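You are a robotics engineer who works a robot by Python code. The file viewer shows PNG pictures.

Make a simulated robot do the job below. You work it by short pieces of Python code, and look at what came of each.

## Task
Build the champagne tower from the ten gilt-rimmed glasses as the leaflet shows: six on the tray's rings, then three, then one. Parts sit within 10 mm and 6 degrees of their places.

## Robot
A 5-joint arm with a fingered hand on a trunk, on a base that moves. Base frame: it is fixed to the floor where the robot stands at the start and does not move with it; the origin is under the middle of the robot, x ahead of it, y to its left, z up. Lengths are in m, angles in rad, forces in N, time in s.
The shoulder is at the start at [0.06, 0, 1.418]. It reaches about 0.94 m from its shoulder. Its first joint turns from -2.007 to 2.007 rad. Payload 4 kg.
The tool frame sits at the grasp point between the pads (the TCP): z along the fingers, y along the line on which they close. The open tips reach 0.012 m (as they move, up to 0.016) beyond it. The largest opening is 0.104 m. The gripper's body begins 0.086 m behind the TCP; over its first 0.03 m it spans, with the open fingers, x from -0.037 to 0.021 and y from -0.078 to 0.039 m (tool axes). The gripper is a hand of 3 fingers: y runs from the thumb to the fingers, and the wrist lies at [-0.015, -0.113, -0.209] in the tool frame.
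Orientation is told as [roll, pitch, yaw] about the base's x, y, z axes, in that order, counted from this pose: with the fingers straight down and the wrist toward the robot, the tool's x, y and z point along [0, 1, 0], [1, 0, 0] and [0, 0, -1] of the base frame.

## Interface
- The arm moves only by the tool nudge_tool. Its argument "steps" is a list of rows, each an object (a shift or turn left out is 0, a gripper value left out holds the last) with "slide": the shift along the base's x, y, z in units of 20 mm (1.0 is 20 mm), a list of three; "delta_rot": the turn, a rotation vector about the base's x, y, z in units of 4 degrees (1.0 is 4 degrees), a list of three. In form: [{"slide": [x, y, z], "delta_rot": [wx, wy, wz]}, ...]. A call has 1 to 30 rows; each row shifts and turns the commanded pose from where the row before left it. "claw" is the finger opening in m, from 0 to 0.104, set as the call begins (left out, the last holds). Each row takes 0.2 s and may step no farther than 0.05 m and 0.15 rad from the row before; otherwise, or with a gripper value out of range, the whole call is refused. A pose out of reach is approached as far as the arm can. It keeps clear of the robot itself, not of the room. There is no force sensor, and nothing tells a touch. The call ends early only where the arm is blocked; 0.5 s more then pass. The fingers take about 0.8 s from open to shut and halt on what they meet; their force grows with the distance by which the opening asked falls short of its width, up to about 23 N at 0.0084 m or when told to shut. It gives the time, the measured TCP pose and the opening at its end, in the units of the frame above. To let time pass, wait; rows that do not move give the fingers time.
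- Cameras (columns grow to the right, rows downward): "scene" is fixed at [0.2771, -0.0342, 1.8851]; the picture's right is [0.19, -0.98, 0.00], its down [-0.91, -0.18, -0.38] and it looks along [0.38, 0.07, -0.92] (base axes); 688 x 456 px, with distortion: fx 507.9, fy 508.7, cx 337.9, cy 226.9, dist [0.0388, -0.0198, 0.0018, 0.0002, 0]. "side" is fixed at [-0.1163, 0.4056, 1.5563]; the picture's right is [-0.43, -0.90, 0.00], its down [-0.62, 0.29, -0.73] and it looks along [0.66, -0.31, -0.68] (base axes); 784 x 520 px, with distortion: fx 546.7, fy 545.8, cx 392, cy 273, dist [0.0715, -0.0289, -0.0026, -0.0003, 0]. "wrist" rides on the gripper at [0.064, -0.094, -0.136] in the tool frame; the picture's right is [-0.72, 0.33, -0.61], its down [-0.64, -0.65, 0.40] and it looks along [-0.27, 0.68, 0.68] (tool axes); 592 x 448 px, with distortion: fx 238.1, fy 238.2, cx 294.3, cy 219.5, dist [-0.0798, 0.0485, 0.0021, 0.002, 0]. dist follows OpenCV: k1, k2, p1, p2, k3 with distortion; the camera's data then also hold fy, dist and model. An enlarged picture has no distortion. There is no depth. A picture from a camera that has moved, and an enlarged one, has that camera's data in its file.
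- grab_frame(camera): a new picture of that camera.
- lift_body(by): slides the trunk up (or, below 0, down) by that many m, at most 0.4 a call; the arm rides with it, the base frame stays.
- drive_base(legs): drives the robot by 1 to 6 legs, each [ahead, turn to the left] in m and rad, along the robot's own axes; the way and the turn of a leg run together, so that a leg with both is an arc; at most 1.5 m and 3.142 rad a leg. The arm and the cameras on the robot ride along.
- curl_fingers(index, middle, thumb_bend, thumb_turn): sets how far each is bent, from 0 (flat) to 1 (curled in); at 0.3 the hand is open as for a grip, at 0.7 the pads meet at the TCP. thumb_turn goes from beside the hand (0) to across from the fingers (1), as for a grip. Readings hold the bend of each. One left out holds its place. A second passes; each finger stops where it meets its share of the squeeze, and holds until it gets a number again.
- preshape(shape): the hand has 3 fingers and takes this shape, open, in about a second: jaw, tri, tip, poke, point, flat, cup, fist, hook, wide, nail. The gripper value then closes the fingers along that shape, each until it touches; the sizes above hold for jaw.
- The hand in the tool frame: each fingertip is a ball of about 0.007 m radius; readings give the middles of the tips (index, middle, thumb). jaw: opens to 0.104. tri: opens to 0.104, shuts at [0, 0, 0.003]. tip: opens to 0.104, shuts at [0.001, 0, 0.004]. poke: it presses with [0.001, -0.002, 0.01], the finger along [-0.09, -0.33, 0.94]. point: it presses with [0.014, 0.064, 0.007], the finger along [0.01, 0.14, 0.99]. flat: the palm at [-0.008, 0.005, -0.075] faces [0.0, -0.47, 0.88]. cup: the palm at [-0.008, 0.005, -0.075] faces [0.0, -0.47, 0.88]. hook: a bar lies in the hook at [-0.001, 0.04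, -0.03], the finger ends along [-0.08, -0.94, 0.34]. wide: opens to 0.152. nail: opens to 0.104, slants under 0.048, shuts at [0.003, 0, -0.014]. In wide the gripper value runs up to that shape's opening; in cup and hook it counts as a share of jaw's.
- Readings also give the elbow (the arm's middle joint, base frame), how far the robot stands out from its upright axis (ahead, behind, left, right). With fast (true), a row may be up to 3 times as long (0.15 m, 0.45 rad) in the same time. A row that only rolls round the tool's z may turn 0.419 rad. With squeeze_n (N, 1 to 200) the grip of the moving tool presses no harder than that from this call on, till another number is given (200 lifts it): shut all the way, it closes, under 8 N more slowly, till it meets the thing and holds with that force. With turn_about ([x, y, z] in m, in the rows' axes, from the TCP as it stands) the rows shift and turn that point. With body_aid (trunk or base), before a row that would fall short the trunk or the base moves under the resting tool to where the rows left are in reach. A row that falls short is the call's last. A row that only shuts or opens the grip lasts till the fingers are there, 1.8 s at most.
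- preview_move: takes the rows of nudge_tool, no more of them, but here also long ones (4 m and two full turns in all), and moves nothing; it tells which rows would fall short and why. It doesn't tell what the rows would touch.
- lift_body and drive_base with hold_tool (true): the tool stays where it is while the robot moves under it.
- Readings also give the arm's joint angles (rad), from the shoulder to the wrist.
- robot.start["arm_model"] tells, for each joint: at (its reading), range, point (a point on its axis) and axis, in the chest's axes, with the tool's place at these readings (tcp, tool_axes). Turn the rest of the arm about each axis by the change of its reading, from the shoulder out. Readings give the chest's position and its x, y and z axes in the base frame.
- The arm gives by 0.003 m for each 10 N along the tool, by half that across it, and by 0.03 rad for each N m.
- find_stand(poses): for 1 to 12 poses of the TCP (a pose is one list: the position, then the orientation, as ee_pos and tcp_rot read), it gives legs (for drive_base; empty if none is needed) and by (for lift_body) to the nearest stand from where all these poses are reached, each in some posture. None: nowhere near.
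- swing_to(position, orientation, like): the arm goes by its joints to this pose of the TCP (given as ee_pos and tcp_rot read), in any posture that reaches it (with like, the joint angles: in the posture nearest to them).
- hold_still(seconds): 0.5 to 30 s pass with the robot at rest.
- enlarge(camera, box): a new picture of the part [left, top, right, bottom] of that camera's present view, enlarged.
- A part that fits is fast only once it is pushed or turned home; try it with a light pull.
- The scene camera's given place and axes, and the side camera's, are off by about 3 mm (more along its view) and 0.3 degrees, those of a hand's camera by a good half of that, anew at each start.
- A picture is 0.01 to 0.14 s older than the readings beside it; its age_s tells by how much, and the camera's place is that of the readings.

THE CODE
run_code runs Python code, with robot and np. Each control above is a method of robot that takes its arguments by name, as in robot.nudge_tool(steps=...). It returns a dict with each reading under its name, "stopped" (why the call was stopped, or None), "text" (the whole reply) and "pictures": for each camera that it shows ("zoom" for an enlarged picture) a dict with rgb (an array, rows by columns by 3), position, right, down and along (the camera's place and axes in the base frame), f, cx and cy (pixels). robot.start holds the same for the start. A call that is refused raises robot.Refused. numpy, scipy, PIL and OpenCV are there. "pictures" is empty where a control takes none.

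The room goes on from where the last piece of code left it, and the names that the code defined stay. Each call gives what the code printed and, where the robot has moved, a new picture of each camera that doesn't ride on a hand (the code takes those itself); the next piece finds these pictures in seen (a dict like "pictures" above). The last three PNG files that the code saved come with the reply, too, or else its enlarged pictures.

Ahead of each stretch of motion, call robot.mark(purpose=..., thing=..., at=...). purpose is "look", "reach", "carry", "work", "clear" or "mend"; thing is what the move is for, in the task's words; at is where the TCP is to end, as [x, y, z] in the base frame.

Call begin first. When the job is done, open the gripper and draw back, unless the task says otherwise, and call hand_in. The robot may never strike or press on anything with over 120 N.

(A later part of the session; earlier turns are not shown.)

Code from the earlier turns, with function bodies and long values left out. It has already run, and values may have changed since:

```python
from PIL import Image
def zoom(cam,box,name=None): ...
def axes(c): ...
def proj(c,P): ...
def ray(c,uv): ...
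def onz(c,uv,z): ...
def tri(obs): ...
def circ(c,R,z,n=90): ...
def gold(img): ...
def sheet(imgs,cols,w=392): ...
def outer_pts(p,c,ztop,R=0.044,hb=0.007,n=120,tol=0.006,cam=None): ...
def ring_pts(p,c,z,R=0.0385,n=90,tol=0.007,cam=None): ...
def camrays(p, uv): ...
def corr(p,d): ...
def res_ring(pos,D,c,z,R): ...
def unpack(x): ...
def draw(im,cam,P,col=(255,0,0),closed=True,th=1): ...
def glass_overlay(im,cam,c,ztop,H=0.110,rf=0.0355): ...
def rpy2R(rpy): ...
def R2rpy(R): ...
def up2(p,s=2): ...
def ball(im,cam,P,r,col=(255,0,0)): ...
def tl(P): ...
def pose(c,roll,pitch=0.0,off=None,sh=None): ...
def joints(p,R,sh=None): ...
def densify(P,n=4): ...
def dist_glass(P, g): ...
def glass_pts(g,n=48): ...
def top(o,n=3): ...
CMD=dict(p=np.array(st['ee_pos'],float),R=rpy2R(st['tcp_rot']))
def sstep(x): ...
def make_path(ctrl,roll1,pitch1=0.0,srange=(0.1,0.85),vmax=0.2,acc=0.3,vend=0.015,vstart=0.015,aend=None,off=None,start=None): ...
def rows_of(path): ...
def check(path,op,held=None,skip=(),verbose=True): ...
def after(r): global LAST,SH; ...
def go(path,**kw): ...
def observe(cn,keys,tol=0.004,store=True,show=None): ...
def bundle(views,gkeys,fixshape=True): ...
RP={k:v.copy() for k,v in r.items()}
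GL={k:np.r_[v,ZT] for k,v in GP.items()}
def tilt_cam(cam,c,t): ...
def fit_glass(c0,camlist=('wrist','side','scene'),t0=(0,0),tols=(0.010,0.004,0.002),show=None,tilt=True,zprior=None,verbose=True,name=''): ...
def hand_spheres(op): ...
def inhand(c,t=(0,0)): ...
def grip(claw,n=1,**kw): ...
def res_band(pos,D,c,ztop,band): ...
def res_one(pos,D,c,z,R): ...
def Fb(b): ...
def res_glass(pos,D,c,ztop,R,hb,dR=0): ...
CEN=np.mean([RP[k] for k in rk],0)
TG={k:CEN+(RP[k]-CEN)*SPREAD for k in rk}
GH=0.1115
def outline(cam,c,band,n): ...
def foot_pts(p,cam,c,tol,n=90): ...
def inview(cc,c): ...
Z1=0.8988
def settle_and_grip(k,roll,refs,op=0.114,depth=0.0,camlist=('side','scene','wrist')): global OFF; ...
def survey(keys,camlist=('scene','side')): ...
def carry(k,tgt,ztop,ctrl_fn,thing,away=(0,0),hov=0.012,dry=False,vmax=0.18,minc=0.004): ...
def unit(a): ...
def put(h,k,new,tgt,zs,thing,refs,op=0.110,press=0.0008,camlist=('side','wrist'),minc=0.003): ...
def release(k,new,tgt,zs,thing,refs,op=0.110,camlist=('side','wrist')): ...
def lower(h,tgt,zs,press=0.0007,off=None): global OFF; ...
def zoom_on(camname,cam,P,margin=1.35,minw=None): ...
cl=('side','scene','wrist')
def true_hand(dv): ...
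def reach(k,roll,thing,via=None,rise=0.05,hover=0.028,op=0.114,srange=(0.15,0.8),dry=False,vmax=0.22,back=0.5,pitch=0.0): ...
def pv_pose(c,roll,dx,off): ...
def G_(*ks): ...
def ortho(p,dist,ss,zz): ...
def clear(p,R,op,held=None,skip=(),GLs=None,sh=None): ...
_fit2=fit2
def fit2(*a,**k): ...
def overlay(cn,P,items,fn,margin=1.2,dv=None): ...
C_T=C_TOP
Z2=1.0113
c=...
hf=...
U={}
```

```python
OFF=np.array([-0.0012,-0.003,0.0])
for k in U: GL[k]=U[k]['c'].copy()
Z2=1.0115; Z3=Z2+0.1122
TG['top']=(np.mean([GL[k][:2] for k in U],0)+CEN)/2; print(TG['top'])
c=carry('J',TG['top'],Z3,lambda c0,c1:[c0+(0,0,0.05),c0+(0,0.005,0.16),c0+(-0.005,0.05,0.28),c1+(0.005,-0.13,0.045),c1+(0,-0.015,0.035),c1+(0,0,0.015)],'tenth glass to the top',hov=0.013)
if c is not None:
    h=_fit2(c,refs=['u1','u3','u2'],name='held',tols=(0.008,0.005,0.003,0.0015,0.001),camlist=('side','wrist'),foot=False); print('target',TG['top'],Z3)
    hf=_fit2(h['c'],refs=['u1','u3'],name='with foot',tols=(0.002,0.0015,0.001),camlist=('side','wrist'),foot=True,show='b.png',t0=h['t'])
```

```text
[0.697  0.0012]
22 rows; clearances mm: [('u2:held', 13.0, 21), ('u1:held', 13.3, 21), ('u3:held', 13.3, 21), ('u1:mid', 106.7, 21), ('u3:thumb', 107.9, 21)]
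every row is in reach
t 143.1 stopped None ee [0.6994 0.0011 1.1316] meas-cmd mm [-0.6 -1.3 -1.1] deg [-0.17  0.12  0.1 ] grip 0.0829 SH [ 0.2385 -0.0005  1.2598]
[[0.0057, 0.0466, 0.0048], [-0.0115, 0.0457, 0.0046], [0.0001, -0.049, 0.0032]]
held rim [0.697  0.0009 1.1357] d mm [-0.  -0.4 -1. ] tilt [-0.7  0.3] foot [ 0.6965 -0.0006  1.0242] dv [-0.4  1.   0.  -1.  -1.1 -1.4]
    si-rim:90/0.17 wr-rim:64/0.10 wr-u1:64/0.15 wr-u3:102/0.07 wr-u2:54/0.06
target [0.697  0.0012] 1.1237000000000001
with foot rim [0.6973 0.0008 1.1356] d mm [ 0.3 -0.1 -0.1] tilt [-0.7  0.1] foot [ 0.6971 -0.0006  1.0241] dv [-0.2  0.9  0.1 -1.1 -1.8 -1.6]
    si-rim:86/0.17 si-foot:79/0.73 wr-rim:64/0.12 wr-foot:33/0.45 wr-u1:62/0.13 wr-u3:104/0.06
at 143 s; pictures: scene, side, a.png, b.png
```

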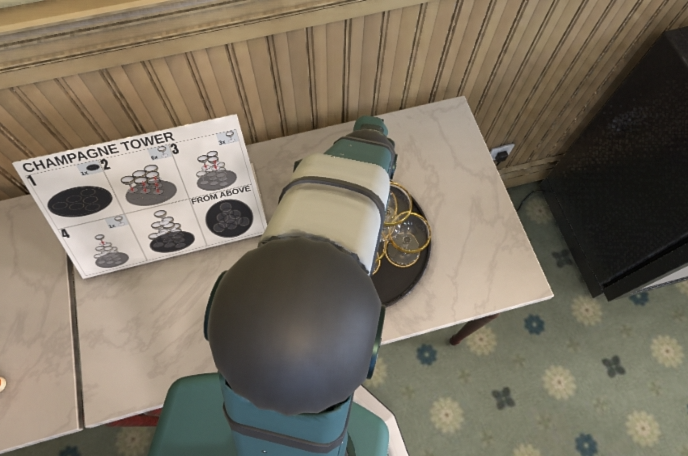

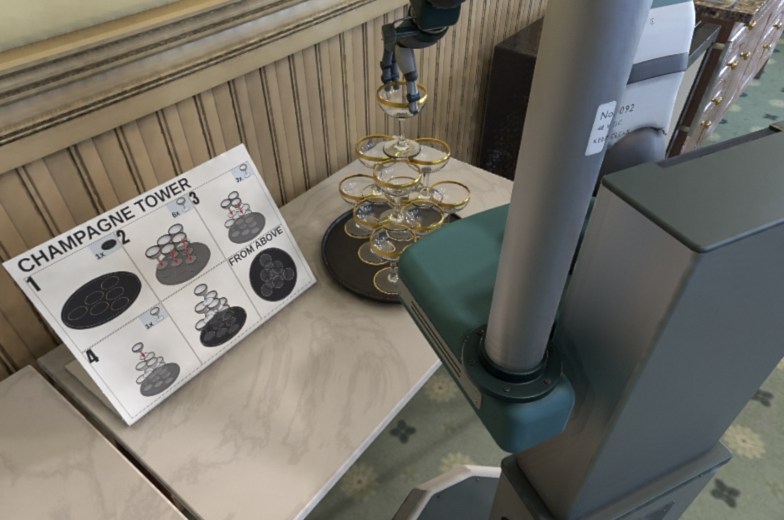

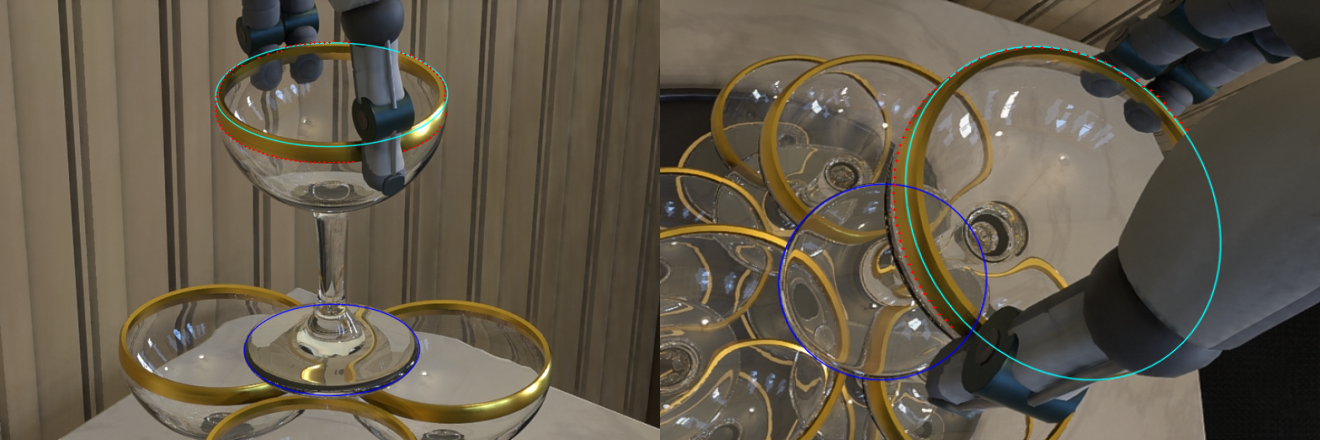

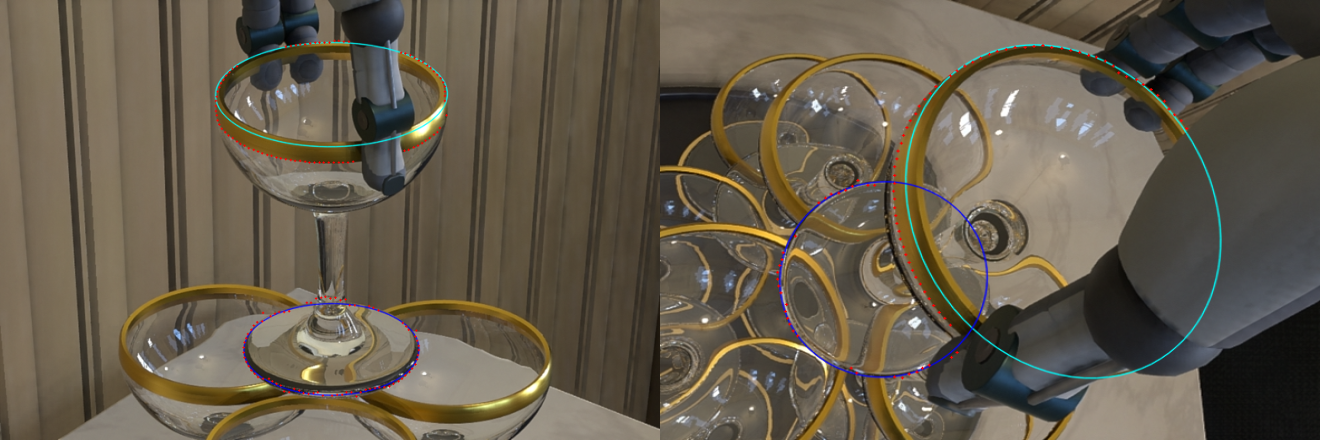

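```python
h3=put(hf,'J','top',TG['top'],Z3-GH,'tenth glass',['u1','u3','u2'],op=0.114,press=0.0005)
survey(['p1','p3','p4','p5','p6','u3','u1','u2'],camlist=('side',));
```

```text
move mm [ -0.2   0.5 -12.4] roll,pitch change [ 0.7 -0.1]
5 rows; clearances mm: [('u1:mid', 94.3, 4), ('u3:thumb', 95.8, 4), ('u2:mid', 97.3, 4), ('p2:idx', 207.1, 4), ('p5:thumb', 207.6, 4)]
t 144.4 stopped None ee [0.6999 0.0018 1.1192] meas-cmd mm [ 0.1 -1.  -1.1] deg [-0.27 -0.2   0.22] grip 0.0829 SH [0.2403 0.0002 1.2589]
down rim [0.6971 0.0015 1.1237] d mm [ 0.1  0.3 -0. ] tilt [-0.2 -0. ] foot [0.6971 0.0011 1.0122] dv [-0.3  0.6  0.3 -0.1 -0.7 -0.5]
    si-rim:95/0.21 wr-rim:64/0.10 wr-u1:74/0.15 wr-u3:110/0.07 wr-u2:61/0.10
foot error mm [ 0.1 -0.2 -0. ] open clearance [('u1:mid', 100.1), ('u3:thumb', 101.1), ('u2:mid', 106.2)]
t 146.0 stopped None ee [0.6997 0.0018 1.119 ] meas-cmd mm [-0.1 -1.  -1.3] deg [-0.27 -0.2   0.22] grip 0.112 SH [0.2401 0.0002 1.2589]
tips [[0.0062, 0.0627, 0.001], [-0.0109, 0.064, 0.0008], [-0.0001, -0.0638, -0.0012]] bend [0.26, 0.27, 0.18, 0.97]
free rim [0.6966 0.0015 1.1234] d mm [-0.4  0.3 -0.3] tilt [-0.2  0.1] foot [0.6964 0.001  1.0119] dv [-0.4  0.7  0.4  0.  -1.2 -0.7]
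    si-rim:94/0.19 wr-rim:71/0.11 wr-u1:79/0.15 wr-u3:112/0.10
error mm [-0.4  0.3 -0.3]
survey  p1:[ 0.4 -0.1](n106,0.15) p3:[ 0.3 -0.2](n110,0.16) p4:[ 0.2 -0. ](n105,0.38) p5:[ 0.1 -0.5](n112,0.36) p6:[-0.3  0.1](n101,0.23) u3:[-0.  -0.1](n119,0.24) u1:[-0.1 -0.2](n103,0.21) u2:[-0.3 -0.4](n106,0.16)
at 146 s; pictures: scene, side, a.png, b.png
```

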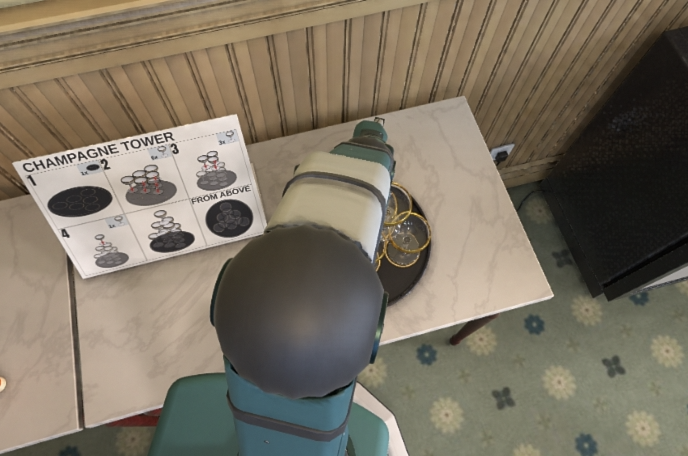

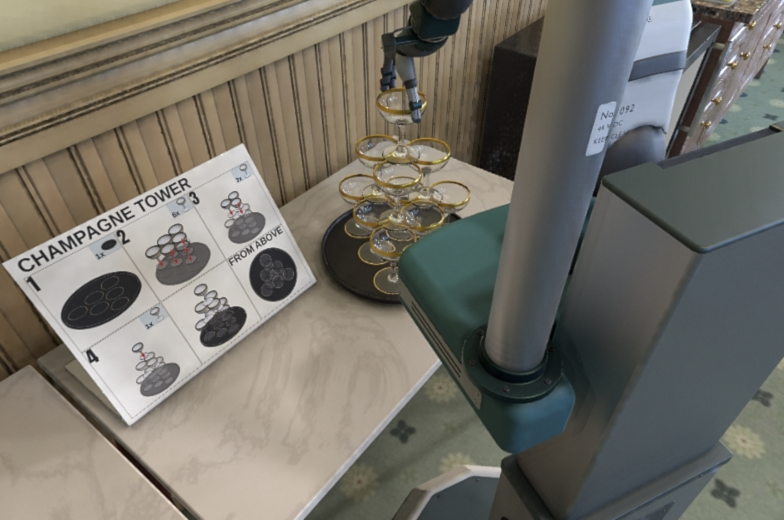

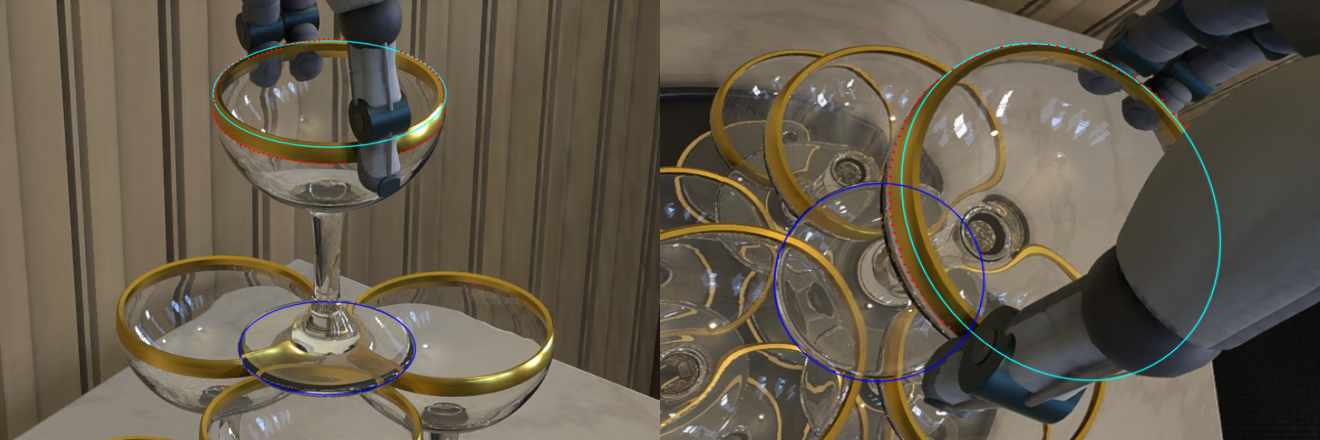

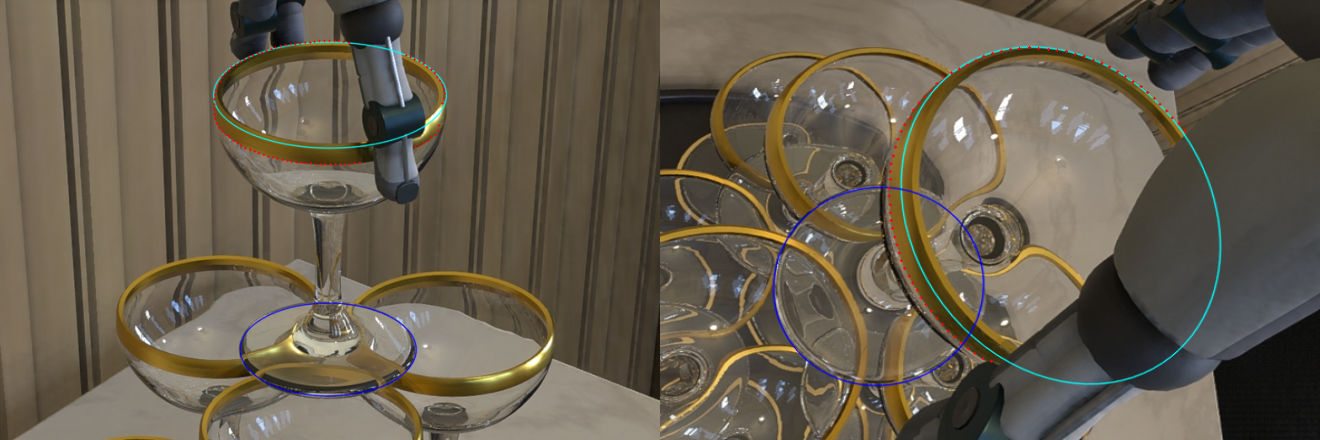

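```python
c0=CMD['p']+CMD['R']@C_T
path=make_path([c0+(0,0,0.035),c0+(0,0,0.08),(0.68,-0.14,1.20),(0.58,-0.31,1.18)],0.0,vmax=0.2)
m=check(path,0.112); pv=robot.preview_move(steps=rows_of(path))['text']; print(pv)
assert m>0.003 and pv.startswith('every')
robot.mark(purpose='clear',thing='champagne tower',at=[float(v) for v in path[-1][0]])
go(path)
nom={'p%d'%i:RP['r%d'%i] for i in range(1,7)}
for u,t3 in (('u1',('r1','r2','r4')),('u2',('r2','r3','r5')),('u3',('r4','r5','r6'))): nom[u]=np.mean([RP[k] for k in t3],0)
nom['top']=CEN
for k in nom:
    f=_fit2(GL[k],camlist=('side','scene'),tols=(0.002,0.0012,0.001),name=k,show=None,zprior=0.001,foot=False)
    print('   ->',k,'off its place mm',round(float(np.linalg.norm(f['c'][:2]-nom[k]))*1000,1),'tilt',round(float(np.degrees(np.linalg.norm(f['t']))),1))
z=zoom('side',[270,70,560,310],'a.png'); z=zoom('scene',[250,130,500,320],'b.png')
w=robot.grab_frame(camera='wrist')['pictures']['wrist']; Image.fromarray(w['rgb']).save('c.png')
```

```text
16 rows; clearances mm: [('top:thumb', 8.2, 0), ('u1:mid', 103.6, 0), ('u3:thumb', 104.6, 0), ('u2:mid', 109.3, 0), ('u1:idx', 160.0, 3)]
every row is in reach
fingertips at the last pose, as now bent (base frame): [[0.633, -0.352, 1.177], [0.622, -0.364, 1.177], [0.538, -0.268, 1.18]]
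t 149.6 stopped None ee [ 0.5837 -0.3105  1.1784] meas-cmd mm [ 0.7  0.7 -1.6] deg [-0.08 -0.16  0.06] grip 0.112 SH [0.2401 0.0001 1.2589]
p1 rim [0.7946 0.0504 0.8993] d mm [-0.4  0.2  0.5] tilt [-0.2  0.1] foot [0.7943 0.0501 0.7878] dv [0. 0. 0. 0. 0. 0.]
    si-rim:83/0.13 sc-rim:51/0.11
   -> p1 off its place mm 1.3 tilt 0.2
p2 rim [ 0.7411 -0.0303  0.899 ] d mm [-1.4 -0.9  0.2] tilt [ 1.8 -0.5] foot [ 0.742  -0.0268  0.7875] dv [0. 0. 0. 0. 0. 0.]
    si-rim:23/0.37 sc-rim:52/0.25
   -> p2 off its place mm 1.7 tilt 1.9
p3 rim [ 0.6909 -0.1093  0.8991] d mm [-0.1  0.1  0.3] tilt [-0.1  0.1] foot [ 0.6907 -0.1095  0.7876] dv [0. 0. 0. 0. 0. 0.]
    si-rim:98/0.17 sc-rim:92/0.12
   -> p3 off its place mm 2.2 tilt 0.2
p4 rim [0.6995 0.0566 0.8999] d mm [-0.9  0.4  1.1] tilt [-0.3 -0.5] foot [0.7005 0.056  0.7884] dv [0. 0. 0. 0. 0. 0.]
    si-rim:76/0.31 sc-rim:78/0.20
   -> p4 off its place mm 1.8 tilt 0.6
p5 rim [ 0.6482 -0.0234  0.8993] d mm [-0.3 -0.3  0.5] tilt [ 0.2 -0.6] foot [ 0.6493 -0.023   0.7878] dv [0. 0. 0. 0. 0. 0.]
    si-rim:75/0.18 sc-rim:95/0.34
   -> p5 off its place mm 0.3 tilt 0.6
p6 rim [0.6028 0.0622 0.9001] d mm [-1.2  0.4  1.3] tilt [-0.3 -1.4] foot [0.6055 0.0616 0.7887] dv [0. 0. 0. 0. 0. 0.]
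    si-rim:86/0.35 sc-rim:113/0.18
   -> p6 off its place mm 4.1 tilt 1.4
u1 rim [0.7471 0.0264 1.0116] d mm [-0.2 -0.1  0.1] tilt [ 0.1 -0.1] foot [0.7472 0.0266 0.9001] dv [0. 0. 0. 0. 0. 0.]
    si-rim:93/0.22 sc-rim:89/0.16
   -> u1 off its place mm 2.2 tilt 0.1
u2 rim [ 0.6943 -0.0536  1.0116] d mm [ 0.  -0.1 -0. ] tilt [-0.3 -0.1] foot [ 0.6945 -0.0541  0.9001] dv [0. 0. 0. 0. 0. 0.]
    si-rim:100/0.12 sc-rim:94/0.11
   -> u2 off its place mm 0.8 tilt 0.3
u3 rim [0.6497 0.0316 1.0113] d mm [ 0.   0.  -0.1] tilt [0.2 0.1] foot [0.6496 0.032  0.8998] dv [0. 0. 0. 0. 0. 0.]
    si-rim:91/0.15 sc-rim:106/0.13
   -> u3 off its place mm 2.2 tilt 0.2
top rim [0.6971 0.0019 1.1234] d mm [ 0.4  0.4 -0.3] tilt [-0.  -0.1] foot [0.6973 0.0018 1.0119] dv [0. 0. 0. 0. 0. 0.]
    si-rim:114/0.11 sc-rim:116/0.10
   -> top off its place mm 1.0 tilt 0.1
at 150 s; pictures: scene, side, a.png, b.png, c.png
```

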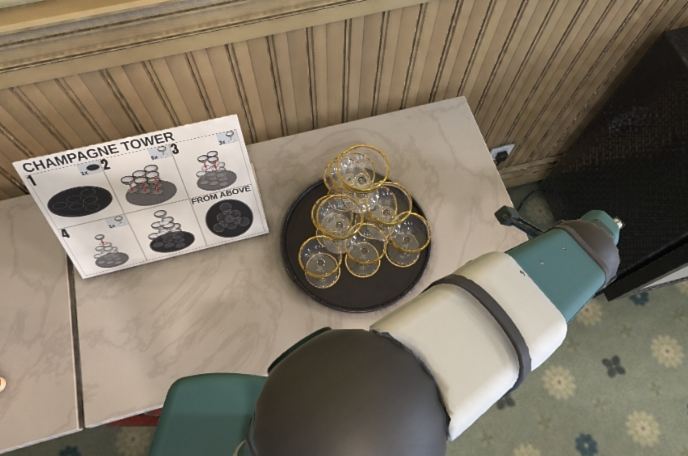

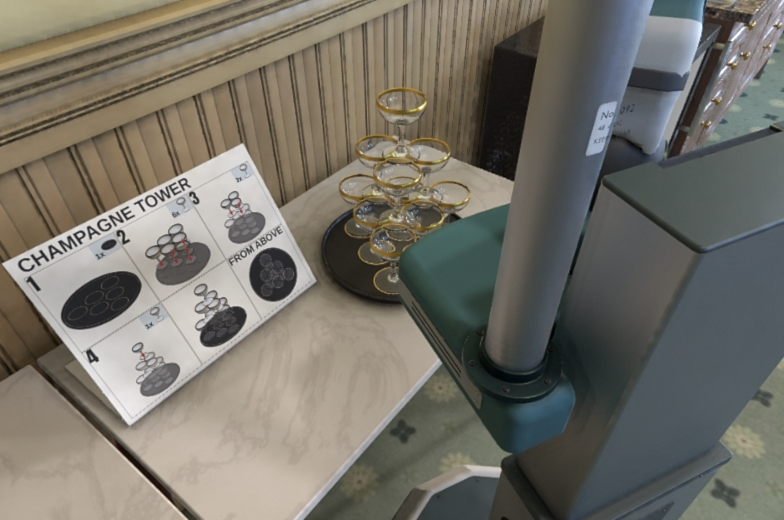

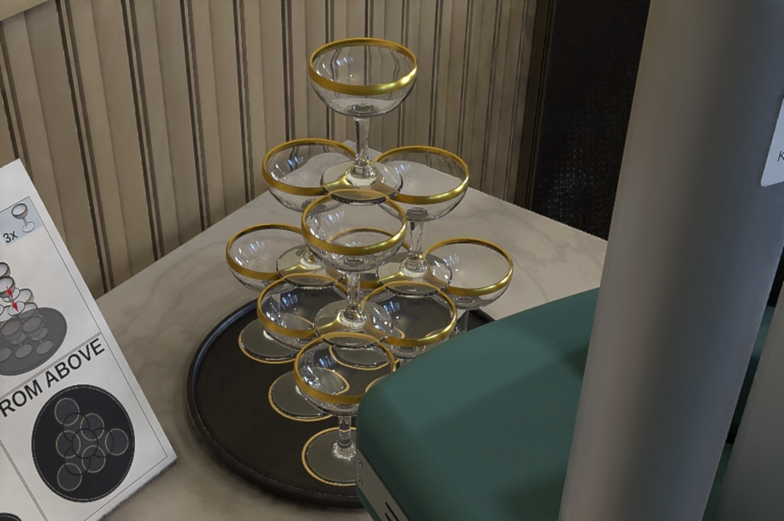

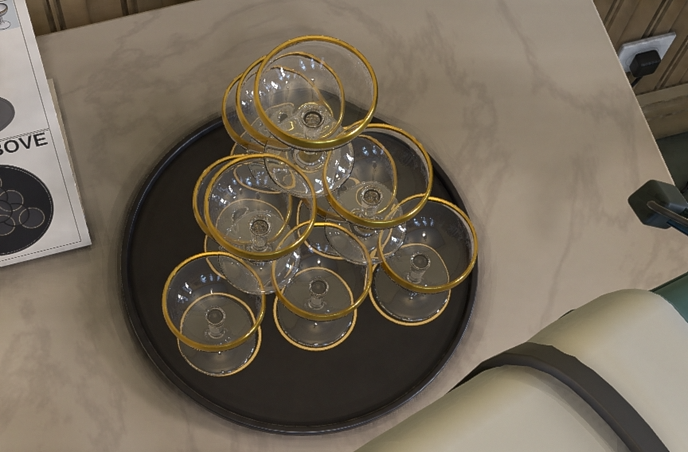

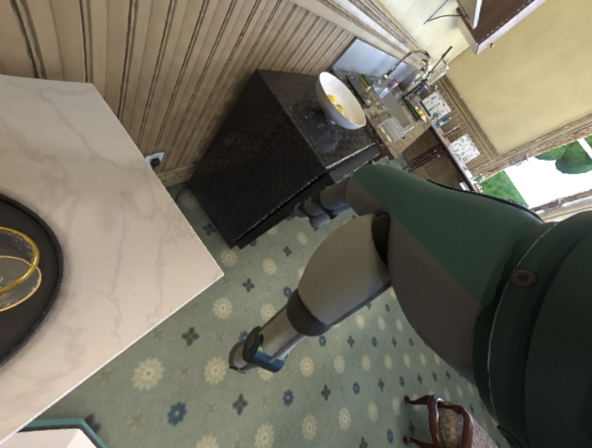

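```python
r=robot.hold_still(seconds=2.0)
survey(['top','u1','u2','u3','p3','p5','p6']);
```

```text
survey  top:[0.2 0.5](n237,0.14) u1:[-0.1 -0.1](n218,0.22) u2:[-0.  -0.1](n224,0.18) u3:[0. 0.](n236,0.19) p3:[ 0.1 -0. ](n227,0.27) p5:[-0.1 -0.5](n228,0.39) p6:[-0.7  0.3](n220,0.32)
at 152 s; pictures: scene, side, 1025_zoom.png, 1026_zoom.png, 1027_zoom.png
```

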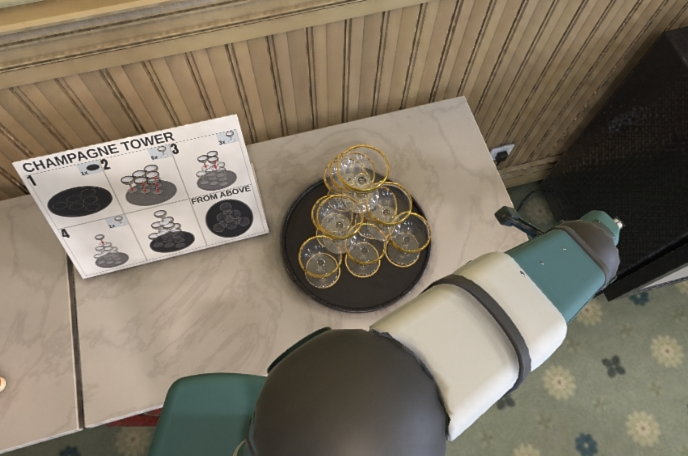

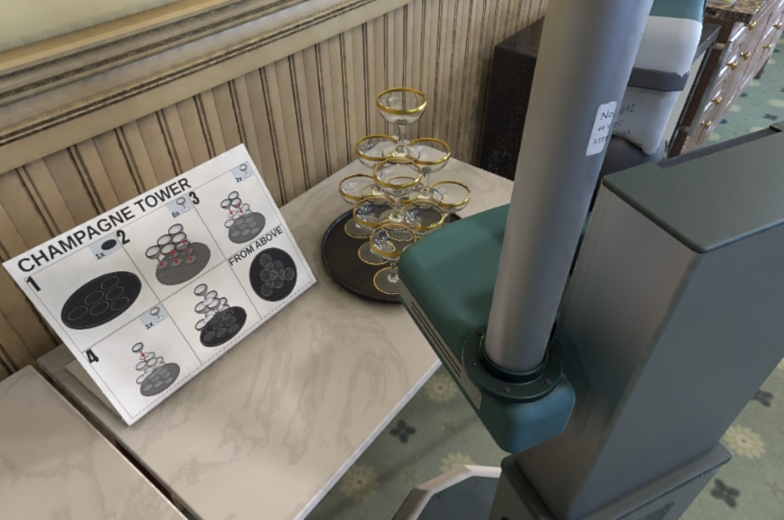

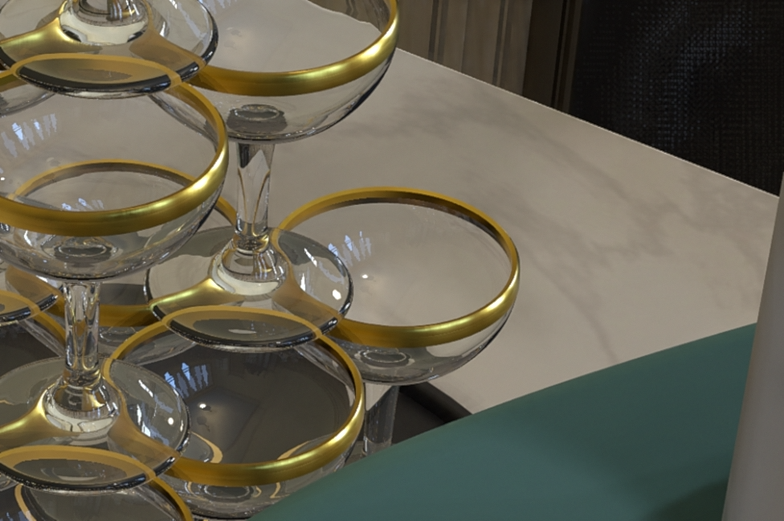

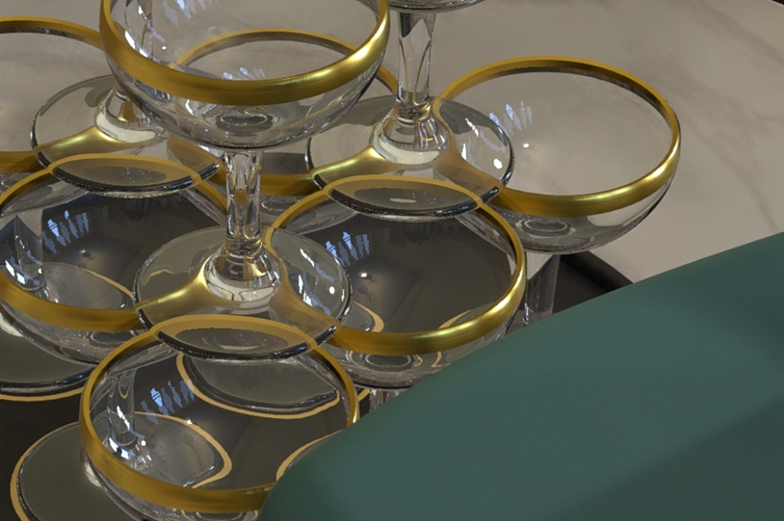

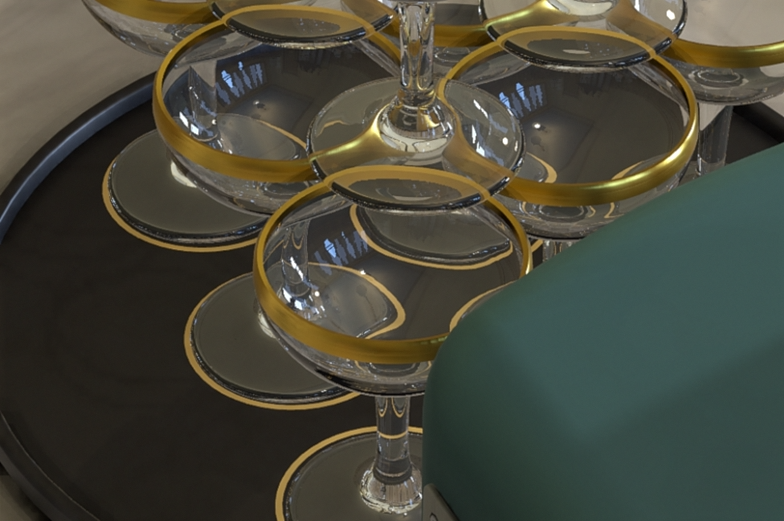

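Request:
hand_in()

```text
Handed in.
```

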